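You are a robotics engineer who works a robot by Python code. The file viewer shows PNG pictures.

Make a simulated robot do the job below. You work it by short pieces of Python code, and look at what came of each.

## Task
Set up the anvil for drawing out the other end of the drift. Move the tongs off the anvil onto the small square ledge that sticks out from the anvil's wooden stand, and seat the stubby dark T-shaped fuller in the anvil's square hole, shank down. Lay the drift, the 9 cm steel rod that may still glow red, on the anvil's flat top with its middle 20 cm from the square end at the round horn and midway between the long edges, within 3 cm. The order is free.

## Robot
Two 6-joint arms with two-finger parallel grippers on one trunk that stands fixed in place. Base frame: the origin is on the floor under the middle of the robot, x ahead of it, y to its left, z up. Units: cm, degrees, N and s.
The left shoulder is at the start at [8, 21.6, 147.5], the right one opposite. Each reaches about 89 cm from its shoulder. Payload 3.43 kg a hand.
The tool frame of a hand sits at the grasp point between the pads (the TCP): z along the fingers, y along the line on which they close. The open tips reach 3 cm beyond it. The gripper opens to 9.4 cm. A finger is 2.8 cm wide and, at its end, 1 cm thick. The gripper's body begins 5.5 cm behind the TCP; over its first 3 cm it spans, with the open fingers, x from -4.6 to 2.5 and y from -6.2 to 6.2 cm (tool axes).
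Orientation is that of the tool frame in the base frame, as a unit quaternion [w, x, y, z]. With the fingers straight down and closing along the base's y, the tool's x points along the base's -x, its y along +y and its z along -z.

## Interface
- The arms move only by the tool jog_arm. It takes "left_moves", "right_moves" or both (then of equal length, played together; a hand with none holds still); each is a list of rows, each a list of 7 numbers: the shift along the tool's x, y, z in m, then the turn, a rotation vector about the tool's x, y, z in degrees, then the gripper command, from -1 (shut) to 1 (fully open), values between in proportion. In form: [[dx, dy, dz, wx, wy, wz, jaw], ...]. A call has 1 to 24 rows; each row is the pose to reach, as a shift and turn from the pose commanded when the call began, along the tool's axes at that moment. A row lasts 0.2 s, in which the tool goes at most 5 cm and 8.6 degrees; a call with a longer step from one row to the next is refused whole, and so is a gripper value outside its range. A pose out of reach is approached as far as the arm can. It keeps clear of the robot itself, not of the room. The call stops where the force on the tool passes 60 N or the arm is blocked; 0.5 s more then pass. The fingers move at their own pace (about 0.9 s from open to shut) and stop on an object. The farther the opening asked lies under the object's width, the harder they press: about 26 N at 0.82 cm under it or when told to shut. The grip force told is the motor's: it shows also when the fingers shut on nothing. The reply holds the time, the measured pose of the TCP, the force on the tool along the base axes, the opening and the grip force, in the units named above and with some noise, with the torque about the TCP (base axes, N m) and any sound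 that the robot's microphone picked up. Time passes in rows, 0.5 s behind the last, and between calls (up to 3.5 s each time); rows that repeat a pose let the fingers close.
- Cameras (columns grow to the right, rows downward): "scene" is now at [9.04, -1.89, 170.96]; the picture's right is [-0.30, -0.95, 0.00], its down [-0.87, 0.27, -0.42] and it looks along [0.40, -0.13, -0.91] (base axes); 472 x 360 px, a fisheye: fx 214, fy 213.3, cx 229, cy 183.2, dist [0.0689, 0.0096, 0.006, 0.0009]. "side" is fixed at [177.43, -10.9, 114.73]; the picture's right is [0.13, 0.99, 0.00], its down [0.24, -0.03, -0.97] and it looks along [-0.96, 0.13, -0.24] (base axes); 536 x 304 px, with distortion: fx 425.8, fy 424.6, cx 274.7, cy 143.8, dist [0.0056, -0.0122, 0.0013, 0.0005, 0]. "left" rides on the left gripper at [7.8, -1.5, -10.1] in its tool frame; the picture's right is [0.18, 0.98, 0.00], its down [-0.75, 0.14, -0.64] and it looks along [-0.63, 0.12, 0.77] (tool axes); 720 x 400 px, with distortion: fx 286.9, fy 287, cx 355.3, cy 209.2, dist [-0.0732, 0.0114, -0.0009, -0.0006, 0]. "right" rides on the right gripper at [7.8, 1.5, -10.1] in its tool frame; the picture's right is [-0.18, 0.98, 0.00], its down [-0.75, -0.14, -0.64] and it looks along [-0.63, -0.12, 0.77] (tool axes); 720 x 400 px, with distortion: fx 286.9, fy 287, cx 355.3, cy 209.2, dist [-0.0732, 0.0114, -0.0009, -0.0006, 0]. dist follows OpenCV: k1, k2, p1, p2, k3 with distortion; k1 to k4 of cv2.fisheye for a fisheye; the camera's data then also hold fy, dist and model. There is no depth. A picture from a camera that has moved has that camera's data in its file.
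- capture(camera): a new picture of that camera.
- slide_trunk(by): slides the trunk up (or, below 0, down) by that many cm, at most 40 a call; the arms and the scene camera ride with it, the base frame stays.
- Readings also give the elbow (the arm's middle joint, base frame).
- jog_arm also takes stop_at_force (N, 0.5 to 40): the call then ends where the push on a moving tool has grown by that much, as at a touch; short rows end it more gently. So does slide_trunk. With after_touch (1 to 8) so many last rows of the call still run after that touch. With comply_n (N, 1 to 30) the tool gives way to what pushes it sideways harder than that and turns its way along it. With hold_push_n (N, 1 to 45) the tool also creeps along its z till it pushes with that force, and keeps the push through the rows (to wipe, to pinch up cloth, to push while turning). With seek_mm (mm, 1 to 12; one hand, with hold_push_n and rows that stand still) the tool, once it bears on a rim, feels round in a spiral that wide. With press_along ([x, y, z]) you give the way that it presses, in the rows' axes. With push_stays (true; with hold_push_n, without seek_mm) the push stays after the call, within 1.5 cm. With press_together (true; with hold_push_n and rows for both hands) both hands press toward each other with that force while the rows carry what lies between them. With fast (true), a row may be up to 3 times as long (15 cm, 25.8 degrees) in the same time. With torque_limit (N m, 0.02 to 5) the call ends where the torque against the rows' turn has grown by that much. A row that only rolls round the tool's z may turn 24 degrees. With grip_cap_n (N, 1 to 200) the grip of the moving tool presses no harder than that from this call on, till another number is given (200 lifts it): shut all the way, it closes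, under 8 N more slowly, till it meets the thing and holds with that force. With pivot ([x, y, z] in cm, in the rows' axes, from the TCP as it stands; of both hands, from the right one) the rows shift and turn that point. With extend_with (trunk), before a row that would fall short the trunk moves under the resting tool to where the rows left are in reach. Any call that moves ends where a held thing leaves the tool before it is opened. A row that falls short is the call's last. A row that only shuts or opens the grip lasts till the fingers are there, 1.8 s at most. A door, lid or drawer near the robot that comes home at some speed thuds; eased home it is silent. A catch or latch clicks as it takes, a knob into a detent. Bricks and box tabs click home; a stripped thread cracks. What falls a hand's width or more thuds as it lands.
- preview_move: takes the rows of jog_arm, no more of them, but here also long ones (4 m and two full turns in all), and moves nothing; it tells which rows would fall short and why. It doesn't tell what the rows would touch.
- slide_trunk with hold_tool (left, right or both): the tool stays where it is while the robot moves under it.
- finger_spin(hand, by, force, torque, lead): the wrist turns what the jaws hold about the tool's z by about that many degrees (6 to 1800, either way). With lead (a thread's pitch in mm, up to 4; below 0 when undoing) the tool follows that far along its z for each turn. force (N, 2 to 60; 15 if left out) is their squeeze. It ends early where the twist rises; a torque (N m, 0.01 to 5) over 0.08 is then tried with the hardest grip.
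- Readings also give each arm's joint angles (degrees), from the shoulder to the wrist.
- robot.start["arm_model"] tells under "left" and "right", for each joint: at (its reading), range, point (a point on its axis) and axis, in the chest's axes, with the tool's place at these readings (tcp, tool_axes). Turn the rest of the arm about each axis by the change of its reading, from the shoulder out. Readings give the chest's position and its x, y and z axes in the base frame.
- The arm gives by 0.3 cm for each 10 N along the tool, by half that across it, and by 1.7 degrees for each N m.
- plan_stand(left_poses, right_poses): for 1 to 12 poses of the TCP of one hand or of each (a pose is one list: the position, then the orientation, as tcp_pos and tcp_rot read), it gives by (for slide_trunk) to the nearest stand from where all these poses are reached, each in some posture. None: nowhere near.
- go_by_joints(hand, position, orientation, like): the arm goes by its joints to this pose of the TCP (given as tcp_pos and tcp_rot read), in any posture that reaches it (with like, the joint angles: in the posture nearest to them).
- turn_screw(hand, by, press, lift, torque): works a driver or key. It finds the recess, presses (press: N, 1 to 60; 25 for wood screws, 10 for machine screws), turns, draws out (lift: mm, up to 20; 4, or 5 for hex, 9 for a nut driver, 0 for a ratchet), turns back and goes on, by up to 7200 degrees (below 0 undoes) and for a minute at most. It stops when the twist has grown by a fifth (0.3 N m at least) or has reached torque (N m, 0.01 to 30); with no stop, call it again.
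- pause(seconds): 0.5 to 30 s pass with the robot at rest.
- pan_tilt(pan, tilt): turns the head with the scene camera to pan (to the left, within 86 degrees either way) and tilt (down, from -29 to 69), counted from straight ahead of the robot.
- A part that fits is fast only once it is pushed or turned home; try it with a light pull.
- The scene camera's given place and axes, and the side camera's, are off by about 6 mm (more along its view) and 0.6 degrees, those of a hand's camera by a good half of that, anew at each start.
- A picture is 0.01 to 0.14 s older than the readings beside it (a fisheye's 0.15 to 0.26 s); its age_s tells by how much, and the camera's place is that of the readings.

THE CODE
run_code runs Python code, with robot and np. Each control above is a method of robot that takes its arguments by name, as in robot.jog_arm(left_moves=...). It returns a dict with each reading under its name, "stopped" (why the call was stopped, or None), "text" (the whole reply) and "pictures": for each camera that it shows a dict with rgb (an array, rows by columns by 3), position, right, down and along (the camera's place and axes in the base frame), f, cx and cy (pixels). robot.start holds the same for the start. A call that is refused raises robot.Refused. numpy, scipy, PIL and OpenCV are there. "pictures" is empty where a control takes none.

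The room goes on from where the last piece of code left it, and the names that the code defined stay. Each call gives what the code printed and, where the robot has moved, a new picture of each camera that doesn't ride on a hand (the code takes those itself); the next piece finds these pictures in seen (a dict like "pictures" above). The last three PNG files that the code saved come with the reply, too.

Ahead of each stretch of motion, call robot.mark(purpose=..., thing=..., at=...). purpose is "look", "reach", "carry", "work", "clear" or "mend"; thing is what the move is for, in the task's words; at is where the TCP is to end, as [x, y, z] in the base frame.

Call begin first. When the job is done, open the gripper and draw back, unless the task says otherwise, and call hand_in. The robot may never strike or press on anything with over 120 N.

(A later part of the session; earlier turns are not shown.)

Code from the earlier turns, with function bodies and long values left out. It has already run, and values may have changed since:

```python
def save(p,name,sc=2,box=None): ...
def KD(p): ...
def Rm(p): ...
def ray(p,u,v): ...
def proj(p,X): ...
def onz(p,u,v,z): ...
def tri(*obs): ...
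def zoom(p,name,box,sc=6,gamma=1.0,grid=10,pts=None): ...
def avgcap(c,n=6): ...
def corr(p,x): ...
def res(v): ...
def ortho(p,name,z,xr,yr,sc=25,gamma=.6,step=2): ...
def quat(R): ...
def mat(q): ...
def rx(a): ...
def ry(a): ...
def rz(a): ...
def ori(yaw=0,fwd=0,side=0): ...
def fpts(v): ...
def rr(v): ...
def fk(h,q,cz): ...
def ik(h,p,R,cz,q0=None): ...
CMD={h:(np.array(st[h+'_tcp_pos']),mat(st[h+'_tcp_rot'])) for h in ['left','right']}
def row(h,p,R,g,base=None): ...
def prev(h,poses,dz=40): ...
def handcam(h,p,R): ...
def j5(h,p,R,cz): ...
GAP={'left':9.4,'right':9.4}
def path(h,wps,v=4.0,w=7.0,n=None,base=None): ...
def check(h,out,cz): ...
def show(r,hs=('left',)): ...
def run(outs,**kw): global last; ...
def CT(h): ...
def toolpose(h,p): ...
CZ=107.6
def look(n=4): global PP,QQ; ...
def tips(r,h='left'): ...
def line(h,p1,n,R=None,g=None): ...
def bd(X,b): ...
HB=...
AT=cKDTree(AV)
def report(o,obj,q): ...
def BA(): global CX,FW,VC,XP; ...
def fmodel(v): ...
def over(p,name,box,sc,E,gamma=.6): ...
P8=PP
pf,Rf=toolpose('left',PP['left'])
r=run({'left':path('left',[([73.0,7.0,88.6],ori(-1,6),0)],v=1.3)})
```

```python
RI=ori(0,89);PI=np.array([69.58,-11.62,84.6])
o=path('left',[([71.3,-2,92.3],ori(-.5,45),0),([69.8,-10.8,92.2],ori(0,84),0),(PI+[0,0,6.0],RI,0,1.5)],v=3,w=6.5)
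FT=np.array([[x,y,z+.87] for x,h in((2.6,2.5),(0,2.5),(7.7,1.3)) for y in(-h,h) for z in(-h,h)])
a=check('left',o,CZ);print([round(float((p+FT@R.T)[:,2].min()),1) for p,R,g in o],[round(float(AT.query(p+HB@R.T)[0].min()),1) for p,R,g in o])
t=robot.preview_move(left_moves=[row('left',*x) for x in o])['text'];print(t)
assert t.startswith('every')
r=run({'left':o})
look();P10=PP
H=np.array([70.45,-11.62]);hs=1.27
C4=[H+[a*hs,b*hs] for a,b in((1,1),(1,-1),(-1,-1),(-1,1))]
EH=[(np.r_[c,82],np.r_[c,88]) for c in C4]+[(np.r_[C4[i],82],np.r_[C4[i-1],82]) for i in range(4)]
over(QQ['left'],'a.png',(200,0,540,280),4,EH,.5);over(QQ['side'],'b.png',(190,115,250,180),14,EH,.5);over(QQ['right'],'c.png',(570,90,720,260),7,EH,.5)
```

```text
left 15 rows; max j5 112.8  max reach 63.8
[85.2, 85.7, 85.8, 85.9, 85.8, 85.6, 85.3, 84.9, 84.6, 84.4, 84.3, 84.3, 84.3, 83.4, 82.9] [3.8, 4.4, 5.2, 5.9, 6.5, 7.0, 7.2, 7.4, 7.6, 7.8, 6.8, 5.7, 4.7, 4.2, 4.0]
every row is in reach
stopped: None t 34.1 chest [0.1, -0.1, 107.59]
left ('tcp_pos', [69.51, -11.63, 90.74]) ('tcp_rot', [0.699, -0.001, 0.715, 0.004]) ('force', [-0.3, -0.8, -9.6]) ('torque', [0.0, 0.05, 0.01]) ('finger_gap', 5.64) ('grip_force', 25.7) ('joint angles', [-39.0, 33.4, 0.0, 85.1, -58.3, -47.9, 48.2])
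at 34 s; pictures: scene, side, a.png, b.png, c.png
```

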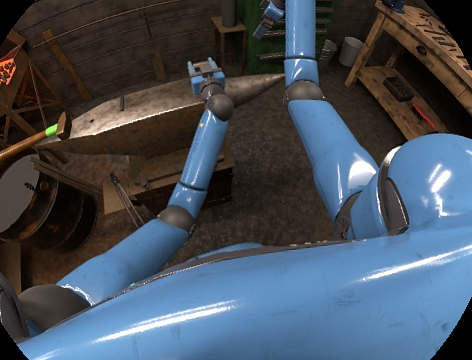

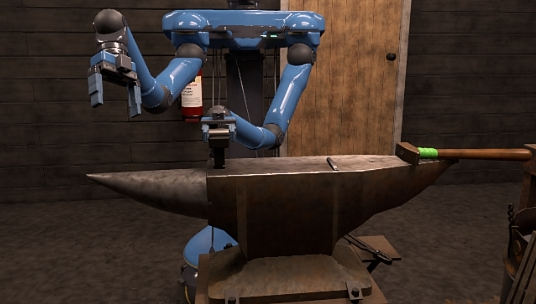

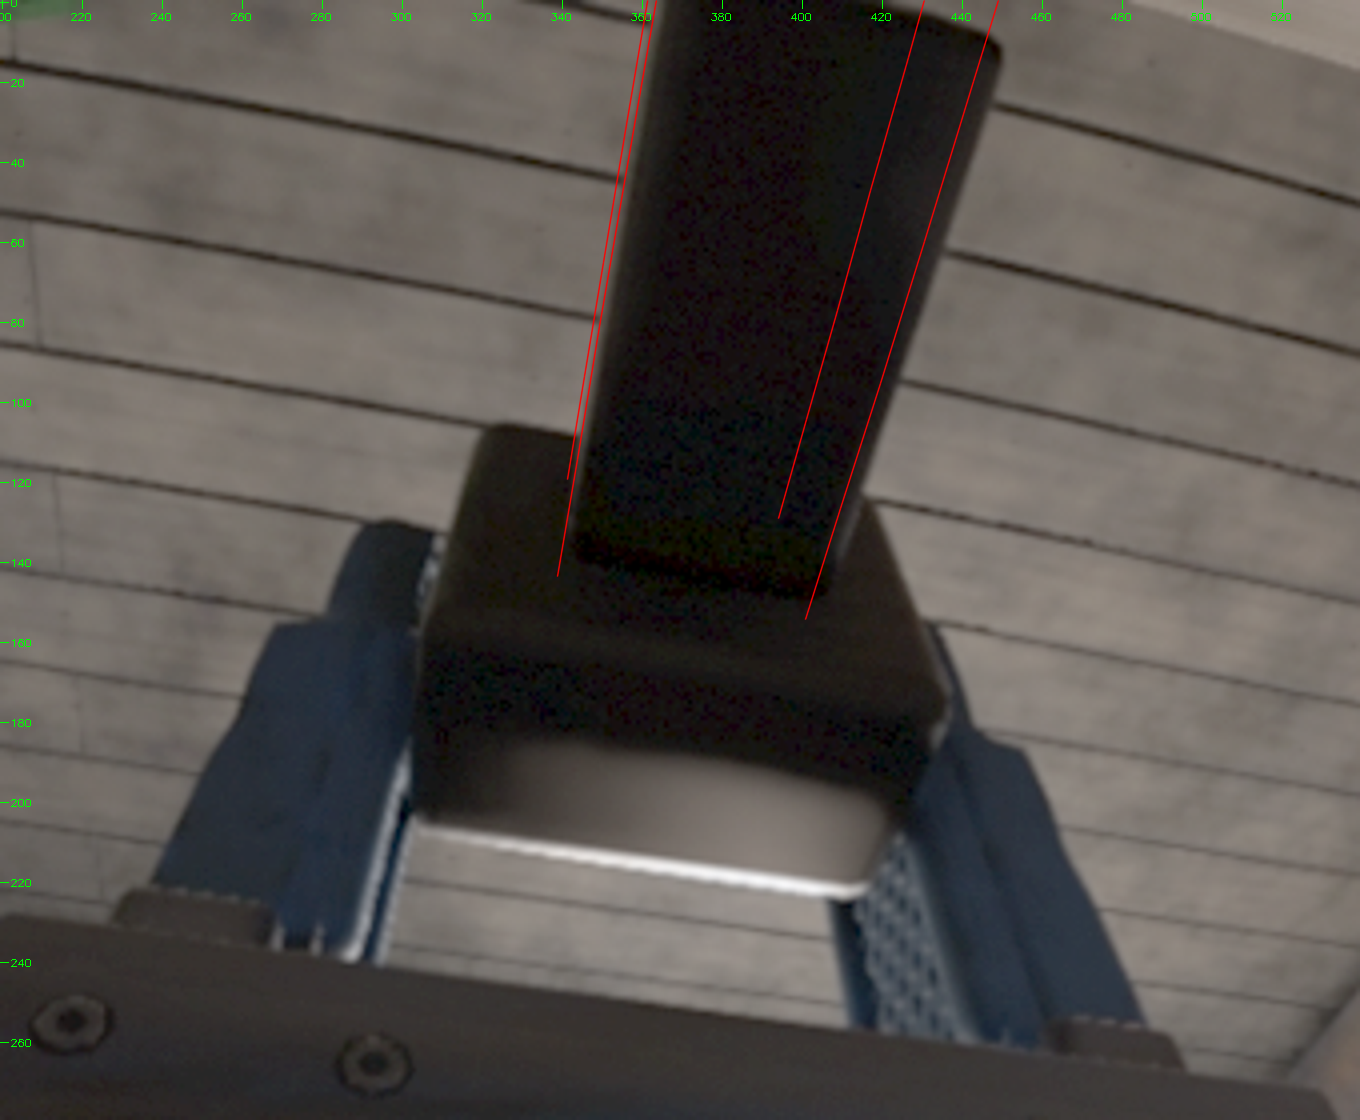

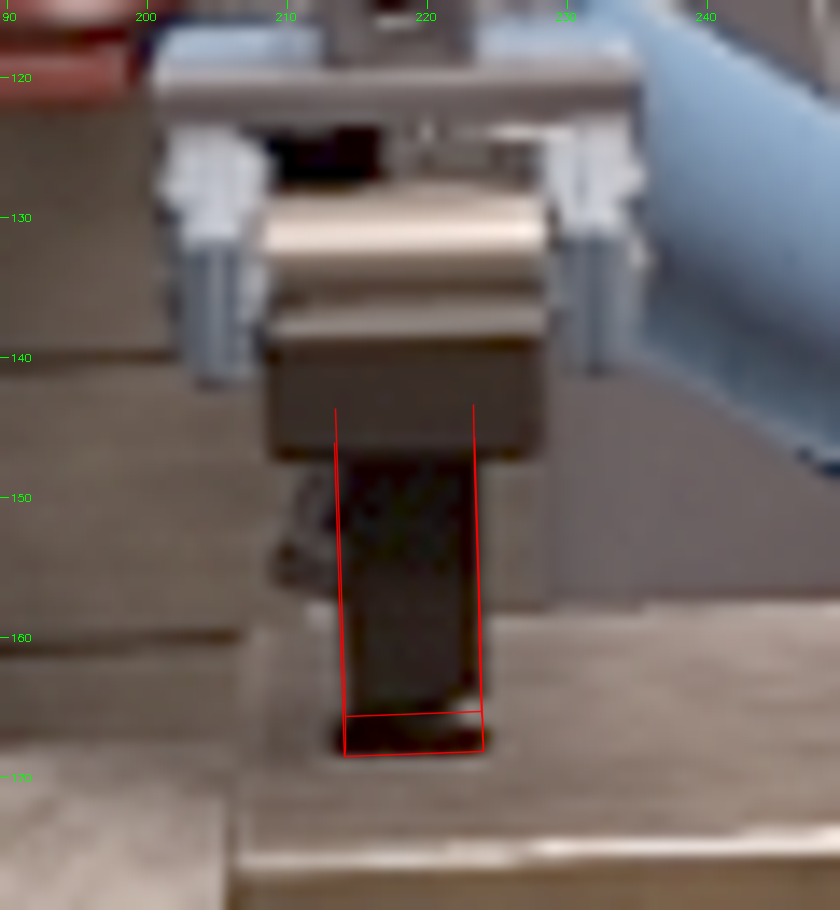

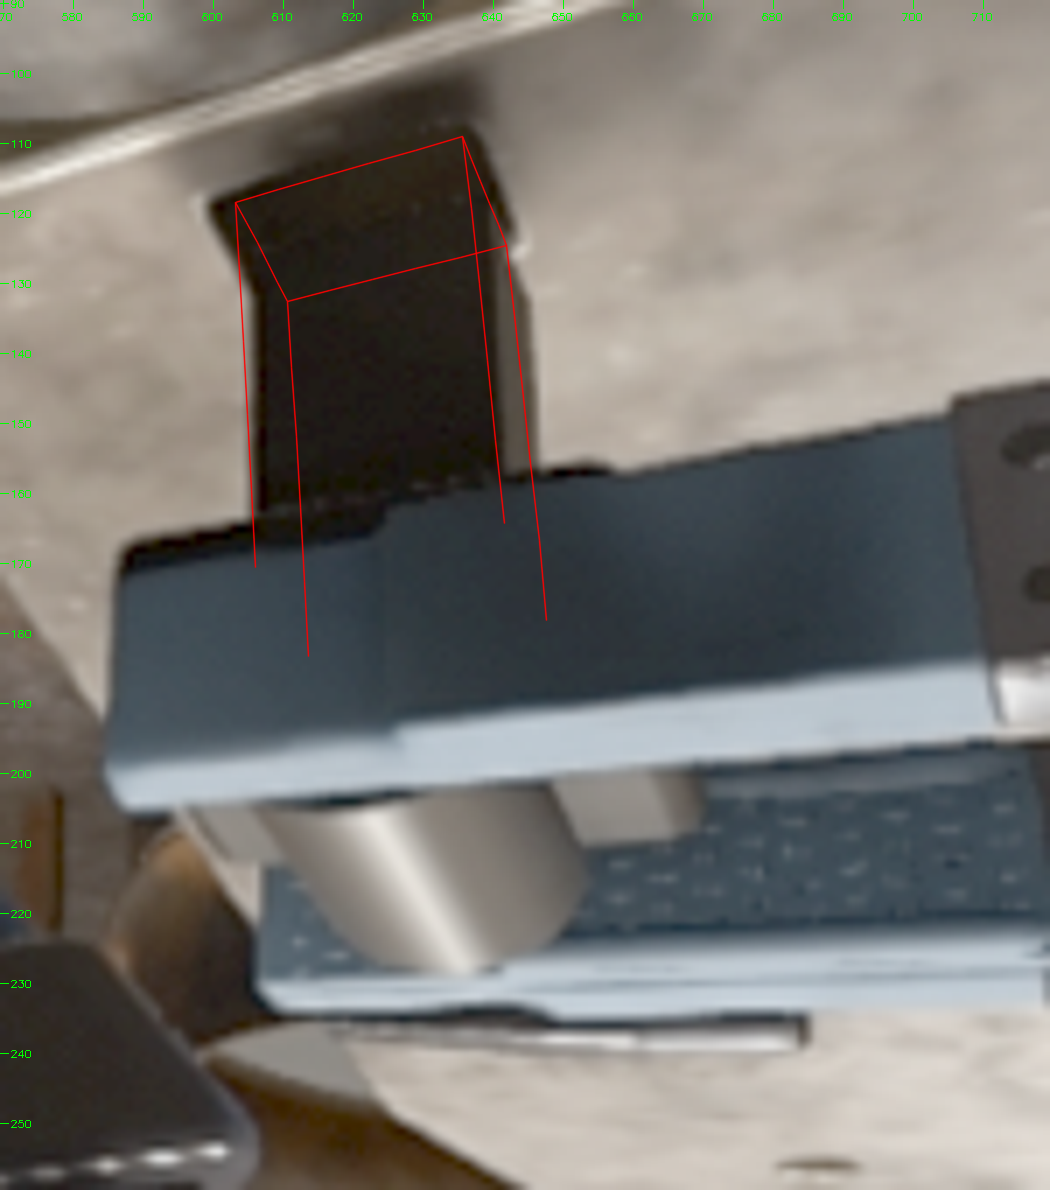

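```python
robot.mark(purpose='carry',thing='fuller',at=[69.7,-11.65,84.6])
PI2=PI+[.16,-.03,0]
o=[(PI2+[0,0,dz],RI,0) for dz in [5.6,5.25,4.9,4.5,4,3.5,3,2.5,2,1.5,1,.6,.3,.05,-.15,-.35]]
r=run({'left':o},stop_at_force=7)
look();P11=PP
zoom(PP['side'],'b.png',(190,115,250,180),14,.5);zoom(PP['right'],'c.png',(560,60,720,230),7,.5)
```

```text
stopped: stopped in row 5 (left hand): the force on the tool changed by as much as was asked; the commanded pose now lies on the row's line, as far along as the tool got t 35.7 chest [0.14, 0.02, 107.48]
left ('tcp_pos', [69.64, -11.63, 89.99]) ('tcp_rot', [0.701, 0.002, 0.714, 0.003]) ('force', [0.7, -0.2, -4.7]) ('torque', [0.06, 0.0, -0.01]) ('finger_gap', 5.64) ('grip_force', 25.6) ('joint angles', [-39.0, 33.1, 0.0, 83.9, -59.7, -47.0, 50.0])
at 36 s; pictures: scene, side, b.png, c.png
```

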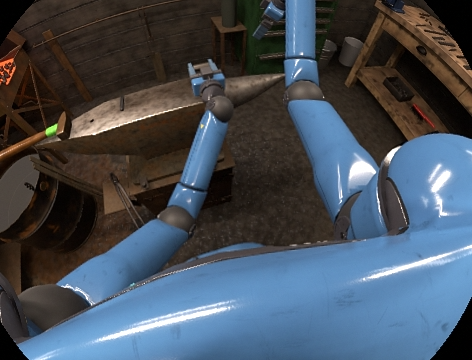

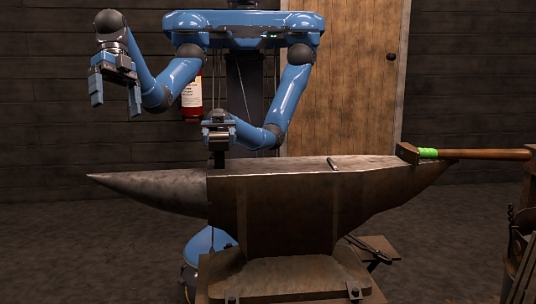

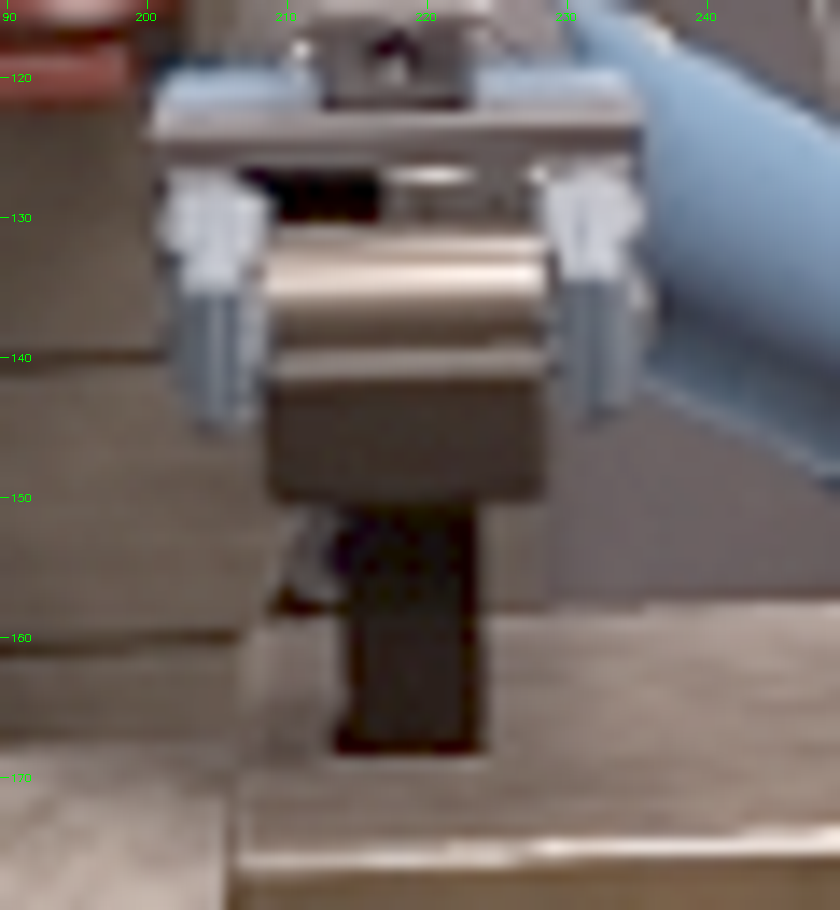

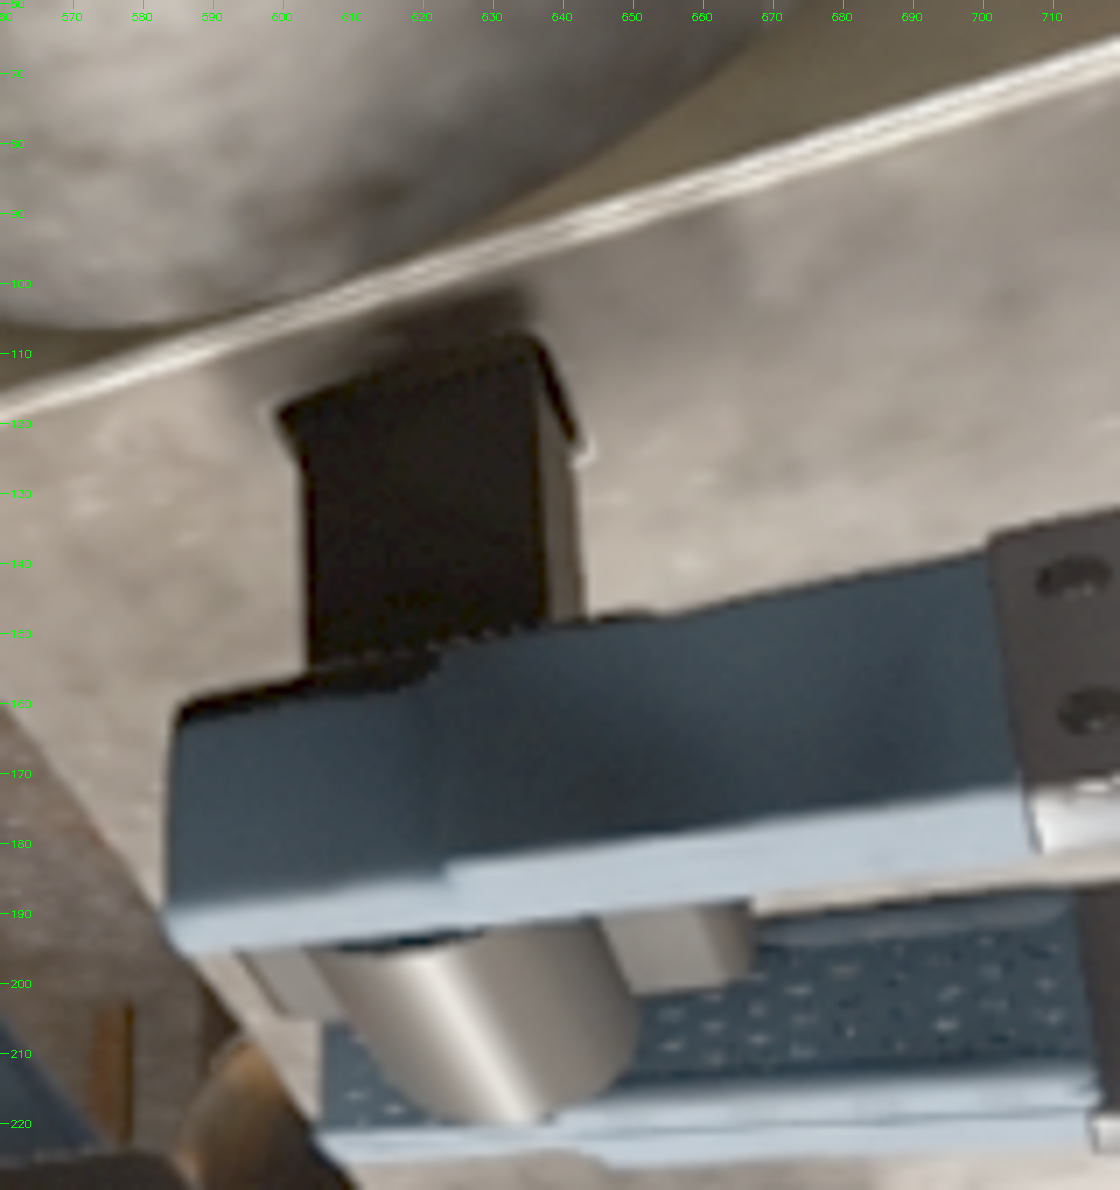

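```python
pc=np.array([PI2[0],PI2[1],89.85]);CMD['left']=(pc,RI)
PI3=PI2+[.02,-.15,0]
o=[(pc+[.01,-.08,.12],RI,0)]+[(PI3+[0,0,dz],RI,0) for dz in [5.37,5.1,4.8,4.4,4,3.5,3,2.5,2,1.5,1,.6,.3,.05,-.15,-.35]]
r=run({'left':o},stop_at_force=7)
look();P12=PP
zoom(PP['side'],'b.png',(190,115,250,180),14,.5);zoom(PP['right'],'c.png',(560,60,720,230),7,.5)
```

```text
stopped: stopped in row 17 (left hand): the force on the tool changed by as much as was asked; the commanded pose now lies on the row's line, as far along as the tool got t 39.5 chest [0.16, 0.0, 107.48]
left ('tcp_pos', [69.82, -11.72, 84.99]) ('tcp_rot', [0.705, 0.0, 0.71, 0.002]) ('force', [-0.2, -0.1, -6.0]) ('torque', [-0.13, -0.03, -0.02]) ('finger_gap', 5.64) ('grip_force', 26.1) ('joint angles', [-38.9, 30.7, 0.0, 78.2, -67.7, -42.9, 61.0])
at 40 s; pictures: scene, side, b.png, c.png
```

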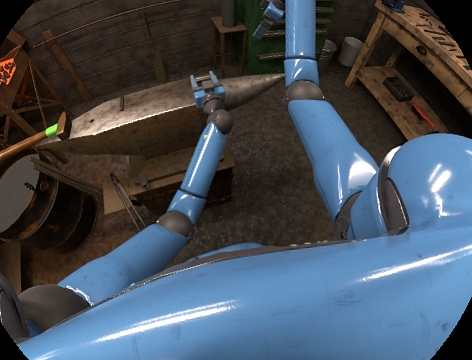

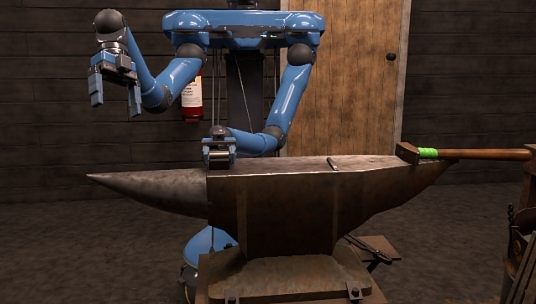

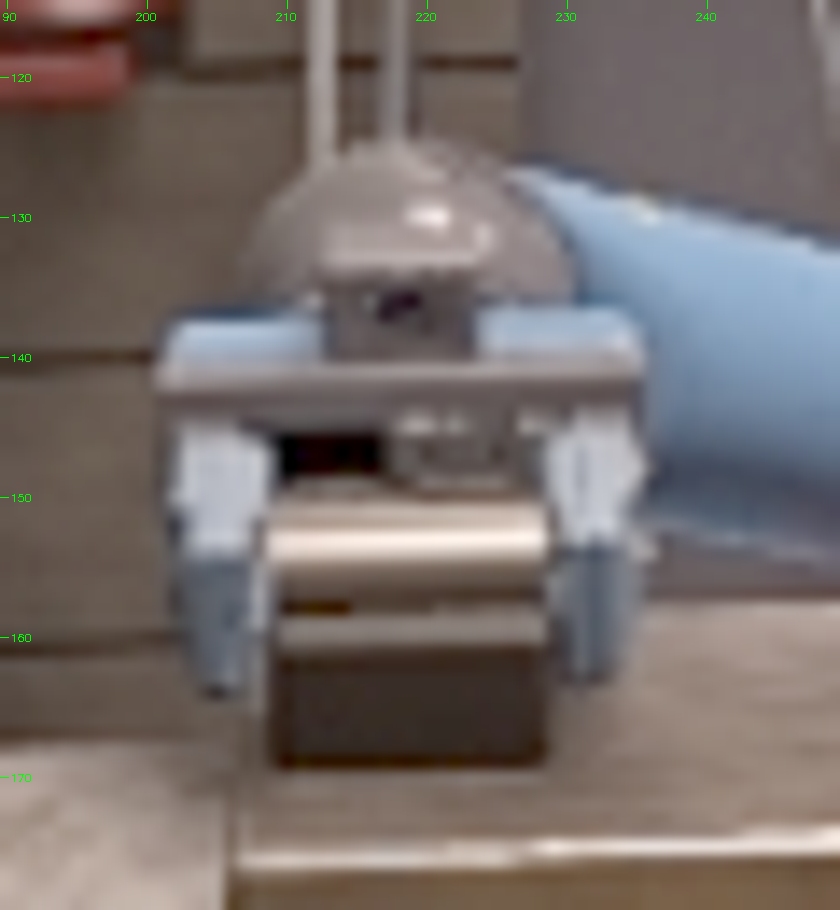

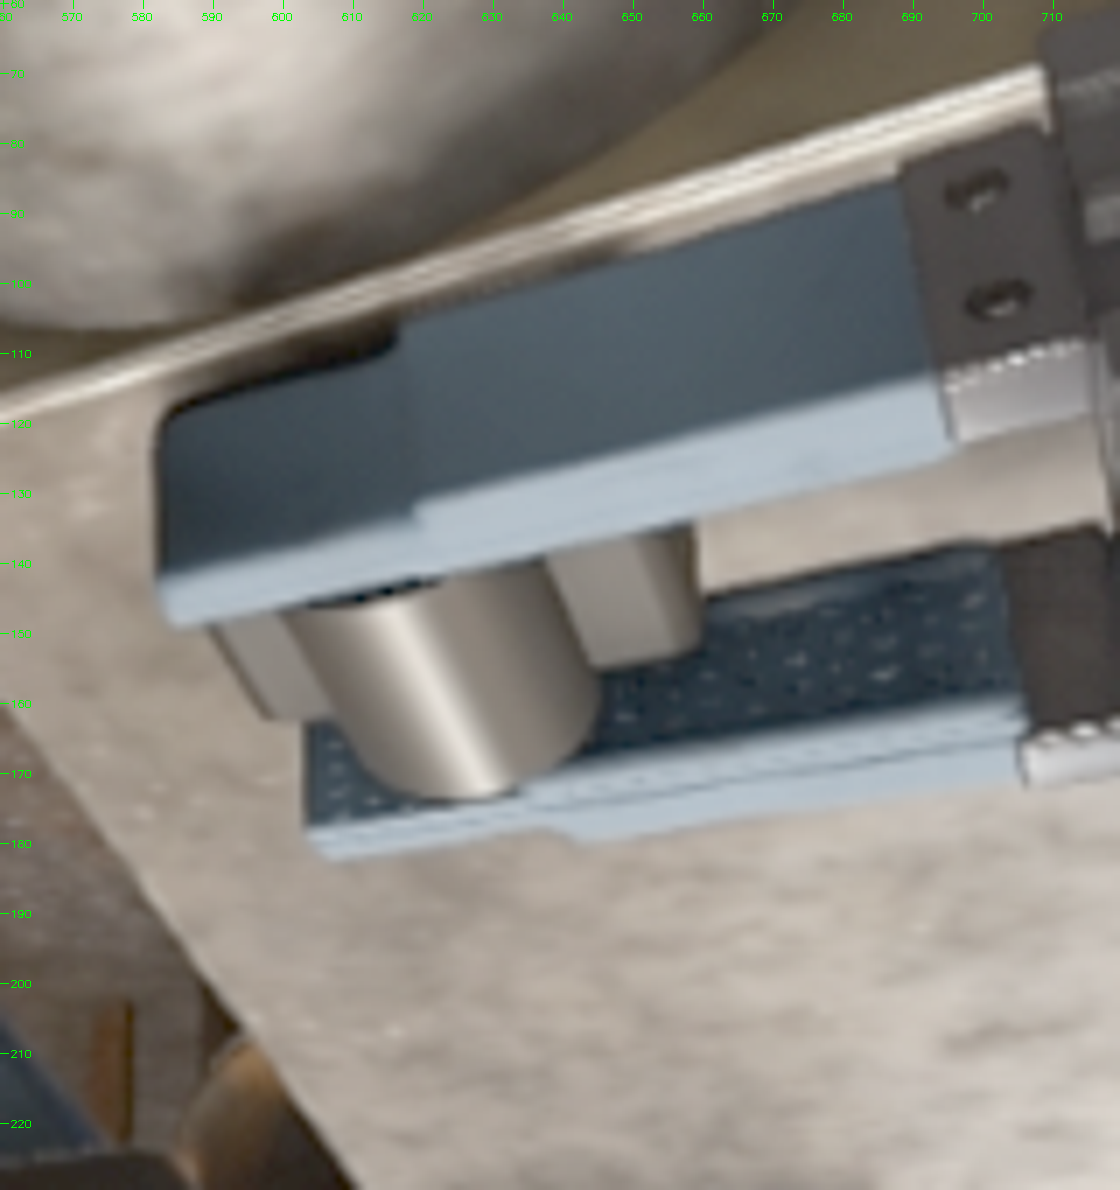

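```python
pc=np.array([69.78,-11.74,84.9]);CMD['left']=(pc,RI)
RD=ori(-1,18);PD=np.array([72.4,17.87,85.42]);PT=np.array([69.05,5.2,85.42])
print(j5('left',PD,RD,CZ),j5('left',PT,RD,CZ),j5('left',PT+[0,0,2],RD,CZ))
robot.mark(purpose='clear',thing='fuller',at=[69,-11.7,89.5])
GAP['left']=8
o=[(pc,RI,8)]*3+path('left',[([69,-11.7,89.5],ori(0,83),8)],v=2.2)
r=run({'left':o})
robot.mark(purpose='reach',thing='drift',at=[float(x) for x in PD])
o=path('left',[([69.5,-3,92],ori(0,60),7),([71,15.5,90.5],ori(-1,24),4.5),(PD-2.8*RD[:,2],RD,4.2,2)],v=4,w=7);a=check('left',o,CZ)
t=robot.preview_move(left_moves=[row('left',*x) for x in o])['text'];print(t)
assert t.startswith('every')
r=run({'left':o})
look();P13=PP
ortho(QQ['left'],'a.png',82.7,(66,80),(10,24),55,step=1);zoom(PP['side'],'b.png',(190,110,370,190),7,.5);zoom(PP['right'],'c.png',(540,60,720,290),5,.5)
```

```text
(np.float64(110.0968027395746), np.float64(58.20391148961006)) (np.float64(112.40948521648161), np.float64(57.12841135514595)) (np.float64(114.50531436027899), np.float64(57.069449080037316))
stopped: None t 42.4 chest [0.1, 0.02, 107.49]
left ('tcp_pos', [69.0, -11.73, 89.63]) ('tcp_rot', [0.662, 0.0, 0.75, 0.0]) ('force', [-0.3, 0.3, 0.1]) ('torque', [-0.02, 0.0, 0.01]) ('finger_gap', 8.04) ('grip_force', 0.0) ('joint angles', [-39.3, 33.6, 0.0, 86.3, -52.1, -52.8, 43.5])
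left 12 rows; max j5 114.5  max reach 57.3
every row is in reach
stopped: None t 45.1 chest [0.11, 0.03, 107.49]
left ('tcp_pos', [71.4, 17.89, 88.07]) ('tcp_rot', [0.156, 0.01, 0.988, -0.001]) ('force', [0.0, -0.5, 0.1]) ('torque', [-0.01, -0.03, 0.01]) ('finger_gap', 4.24) ('grip_force', 0.1) ('joint angles', [-3.6, 53.2, 0.0, 79.3, -0.9, -114.5, 2.0])
at 45 s; pictures: scene, side, a.png, b.png, c.png
```

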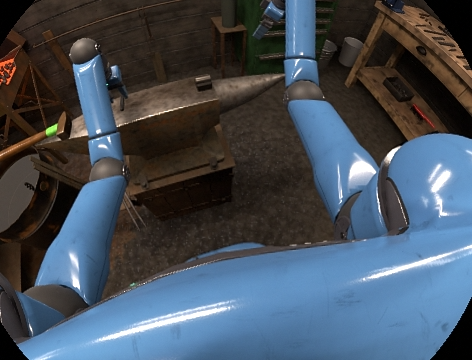

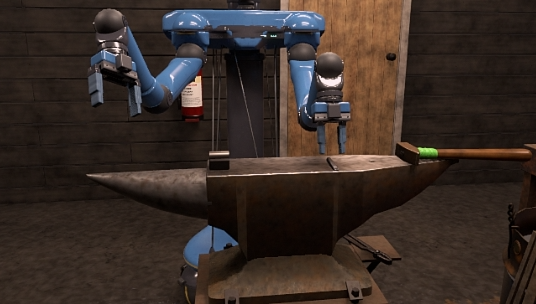

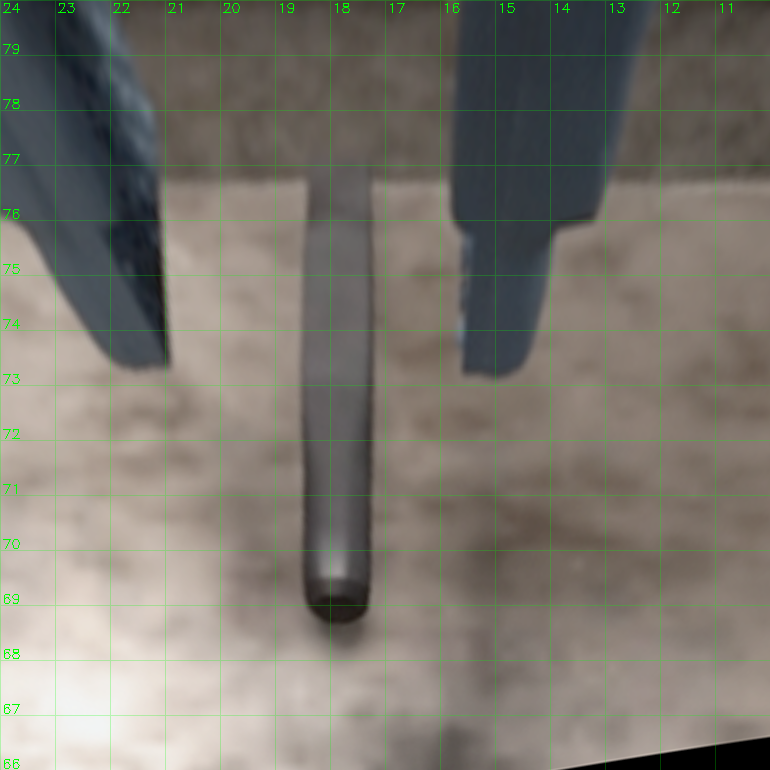

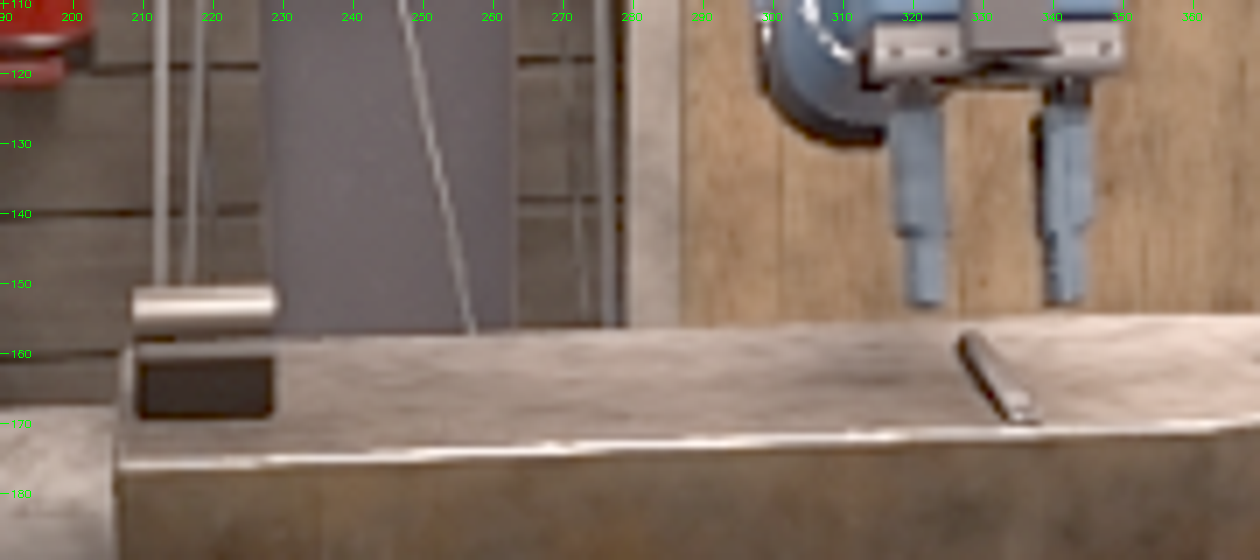

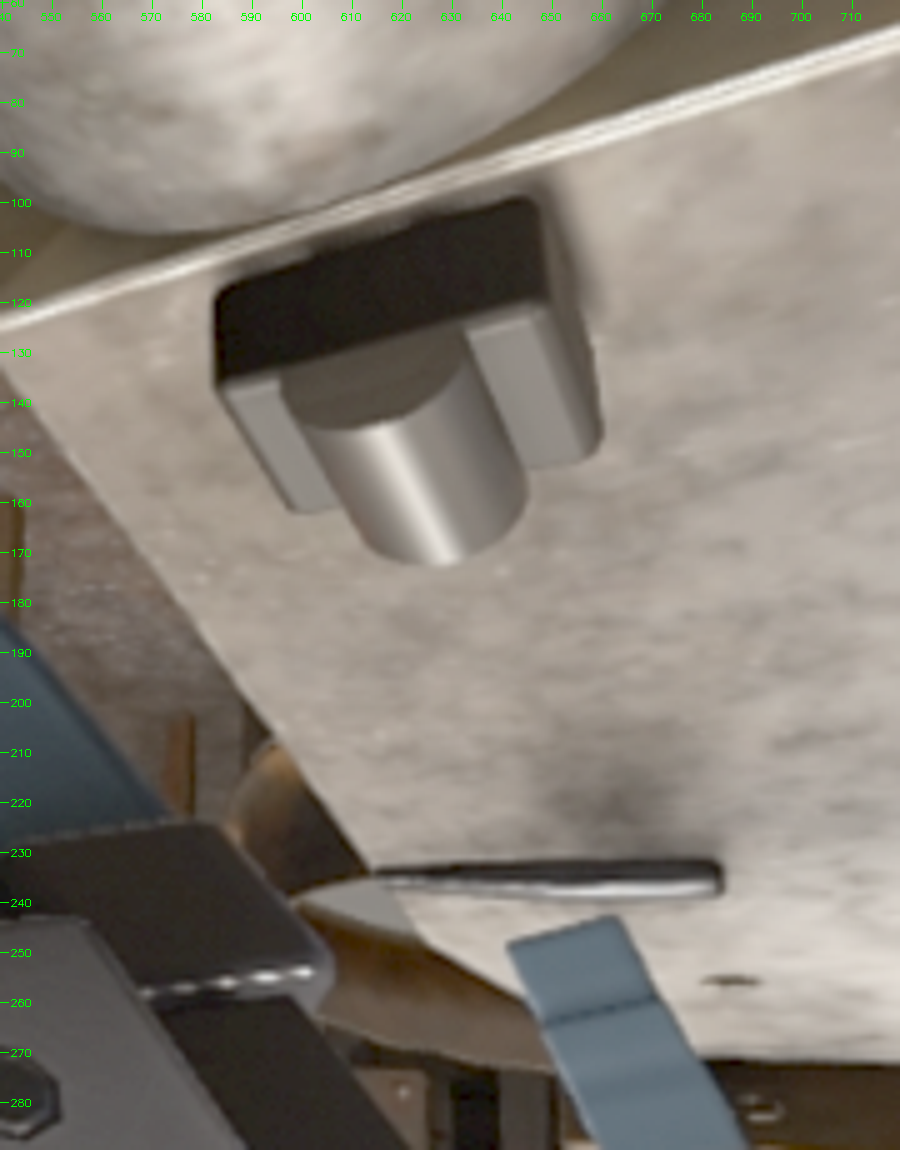

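```python
RD=ori(-.5,20);PD=np.array([71.95,17.87,85.37]);PT=np.array([68.8,5.2,85.37])
robot.mark(purpose='reach',thing='drift',at=[float(x) for x in PD])
o=path('left',[(PD,RD,3.4)],v=1.0);o+=[(PD,RD,0)]*4
r=run({'left':o})
look();P14=PP
zoom(PP['left'],'a.png',(220,0,520,260),3,.6,20);zoom(PP['right'],'c.png',(590,200,720,290),7,.5)
```

```text
stopped: None t 47.9 chest [0.11, 0.03, 107.49]
left ('tcp_pos', [71.98, 17.81, 85.32]) ('tcp_rot', [0.174, 0.004, 0.985, 0.0]) ('force', [-0.1, -0.7, 0.3]) ('torque', [0.0, -0.02, 0.01]) ('finger_gap', 1.2) ('grip_force', 26.1) ('joint angles', [-3.7, 50.1, 0.0, 79.5, -1.2, -109.6, 2.5])
at 48 s; pictures: scene, side, a.png, c.png
```

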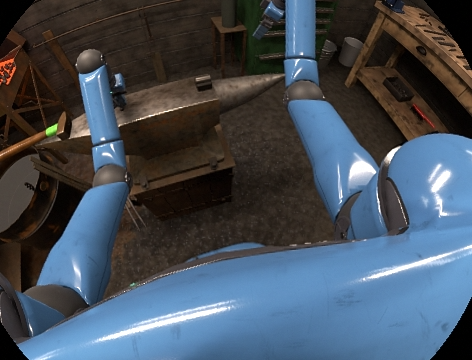

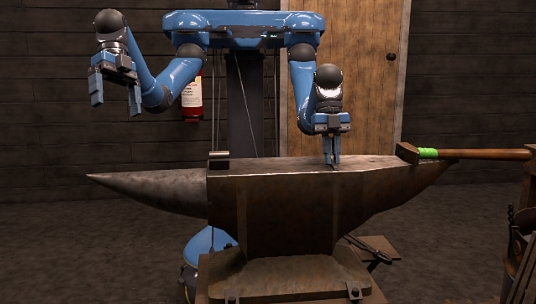

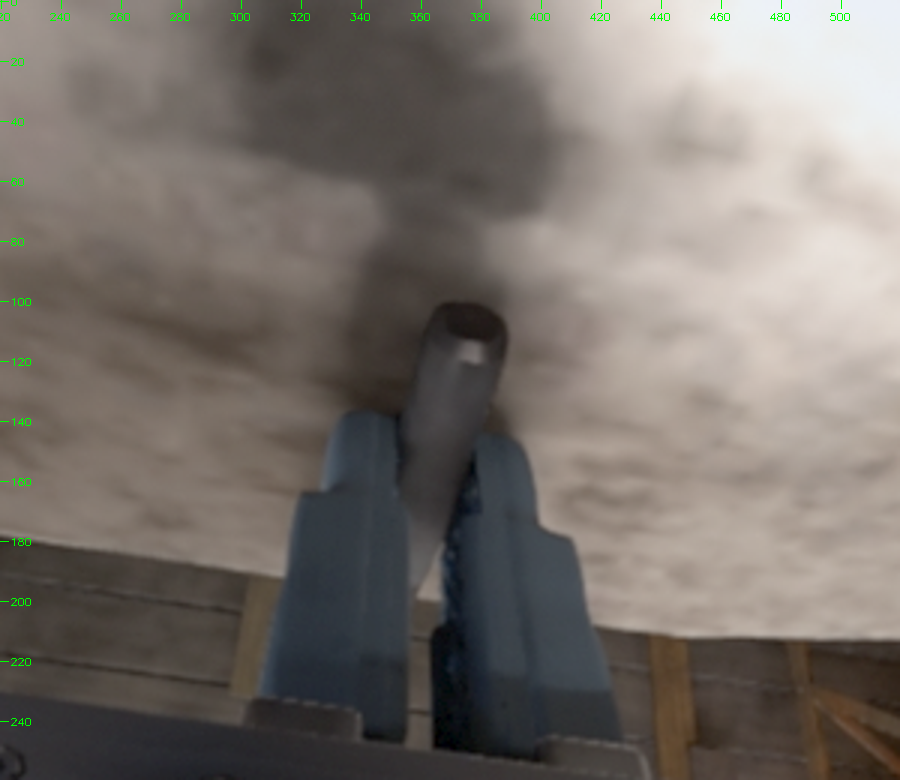

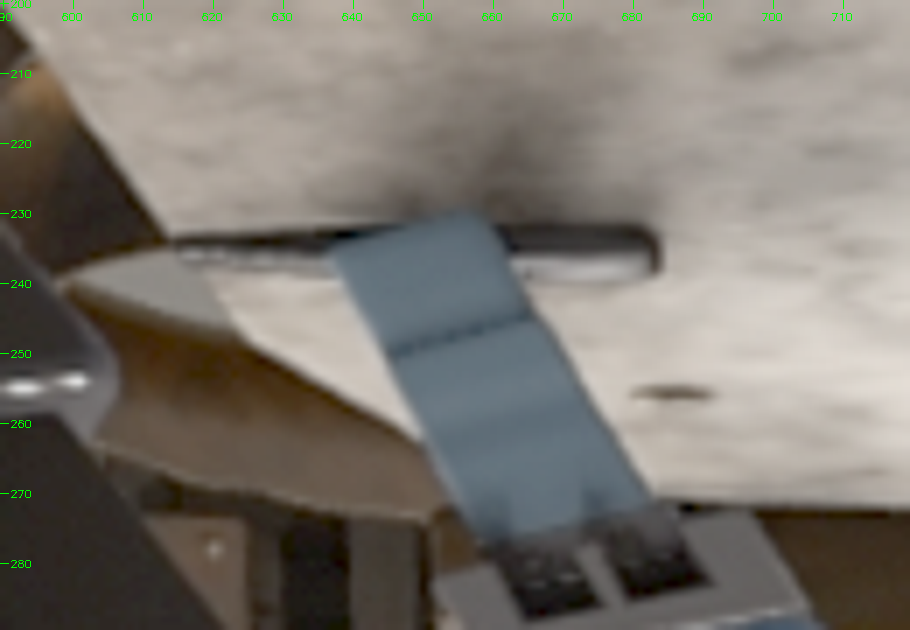

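```python
robot.mark(purpose='carry',thing='drift',at=[float(x) for x in PT])
o=path('left',[(PD+[-.2,-.8,2.0],ori(-.5,21),0,1.3),(PT+[.3,1.3,2.0],ori(-.5,22),0,3),(PT+[0,0,-.03],RD,0,.9)]);a=check('left',o,CZ)
r=run({'left':o})
look();P15=PP
zoom(PP['left'],'a.png',(220,0,520,260),3,.6,20);ortho(QQ['right'],'c.png',82.5,(60,80),(-18,12),30)
```

```text
left 10 rows; max j5 112.6  max reach 57.0
stopped: None t 50.4 chest [0.1, 0.03, 107.49]
left ('tcp_pos', [68.87, 5.12, 85.41]) ('tcp_rot', [0.172, 0.004, 0.985, 0.001]) ('force', [-0.3, 0.2, 0.3]) ('torque', [0.01, 0.01, -0.02]) ('finger_gap', 1.2) ('grip_force', 25.8) ('joint angles', [-17.0, 49.2, 0.0, 81.6, -6.1, -111.6, 13.2])
at 50 s; pictures: scene, side, a.png, c.png
```

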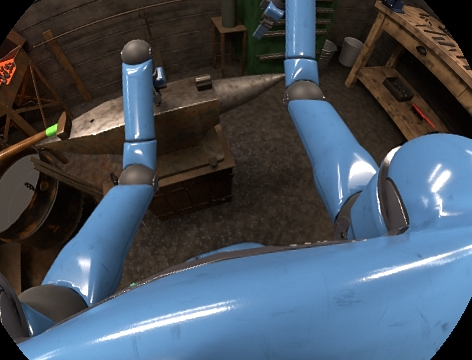

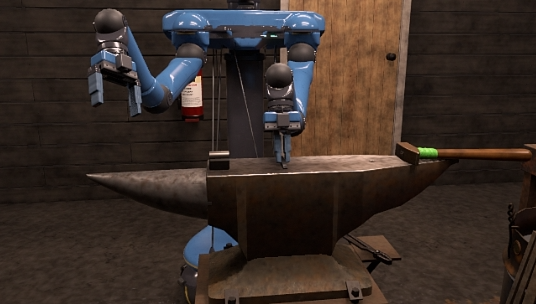

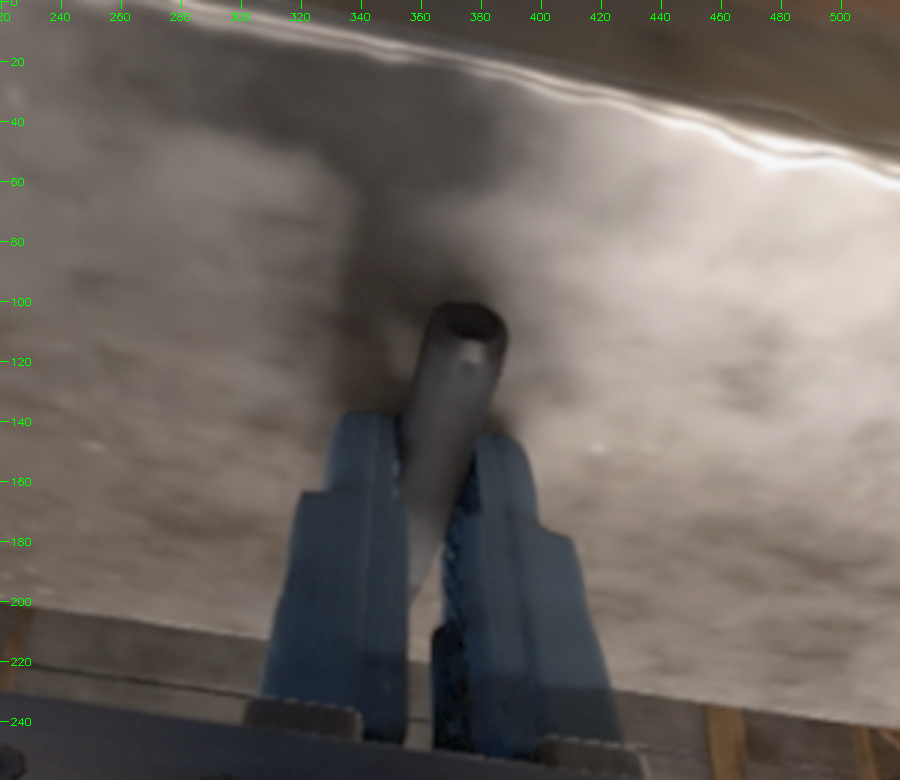

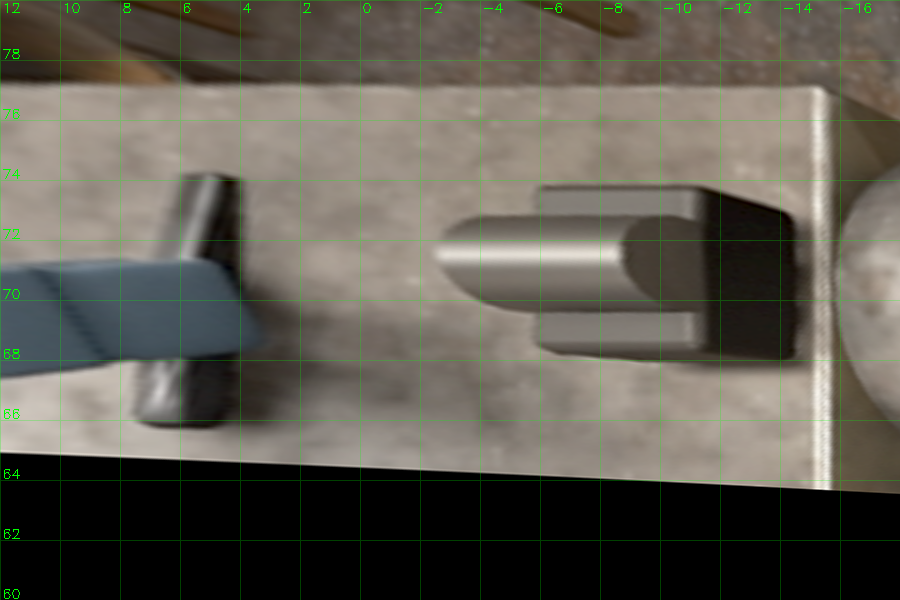

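```python
robot.mark(purpose='clear',thing='drift',at=[61,7,97])
pc=CMD['left'][0];GAP['left']=5
o=[(pc,RD,3),(pc,RD,4.5),(pc,RD,5)]+path('left',[([67.8,5.2,88.8],ori(0,28.5),6.5),([61,7,97],ori(0,58),9.4)],v=3,w=6);a=check('left',o,CZ)
t=robot.preview_move(left_moves=[row('left',*x) for x in o])['text'];print(t)
assert t.startswith('every')
r=run({'left':o})
look();P16=PP
ortho(QQ['right'],'a.png',82.5,(60,80),(-18,12),30);zoom(PP['side'],'b.png',(180,120,536,304),4,.6,20);zoom(PP['scene'],'c.png',(0,50,260,250),5,.6,20)
```

```text
left 11 rows; max j5 111.6  max reach 56.3
every row is in reach
stopped: None t 53.6 chest [0.09, 0.01, 107.49]
left ('tcp_pos', [60.94, 7.1, 97.09]) ('tcp_rot', [0.484, -0.002, 0.875, 0.0]) ('force', [1.1, -0.9, 0.7]) ('torque', [-0.02, 0.01, 0.01]) ('finger_gap', 9.32) ('grip_force', 0.1) ('joint angles', [-22.2, 34.2, 0.0, 124.5, -19.1, -102.0, 8.2])
at 54 s; pictures: scene, side, a.png, b.png, c.png
```

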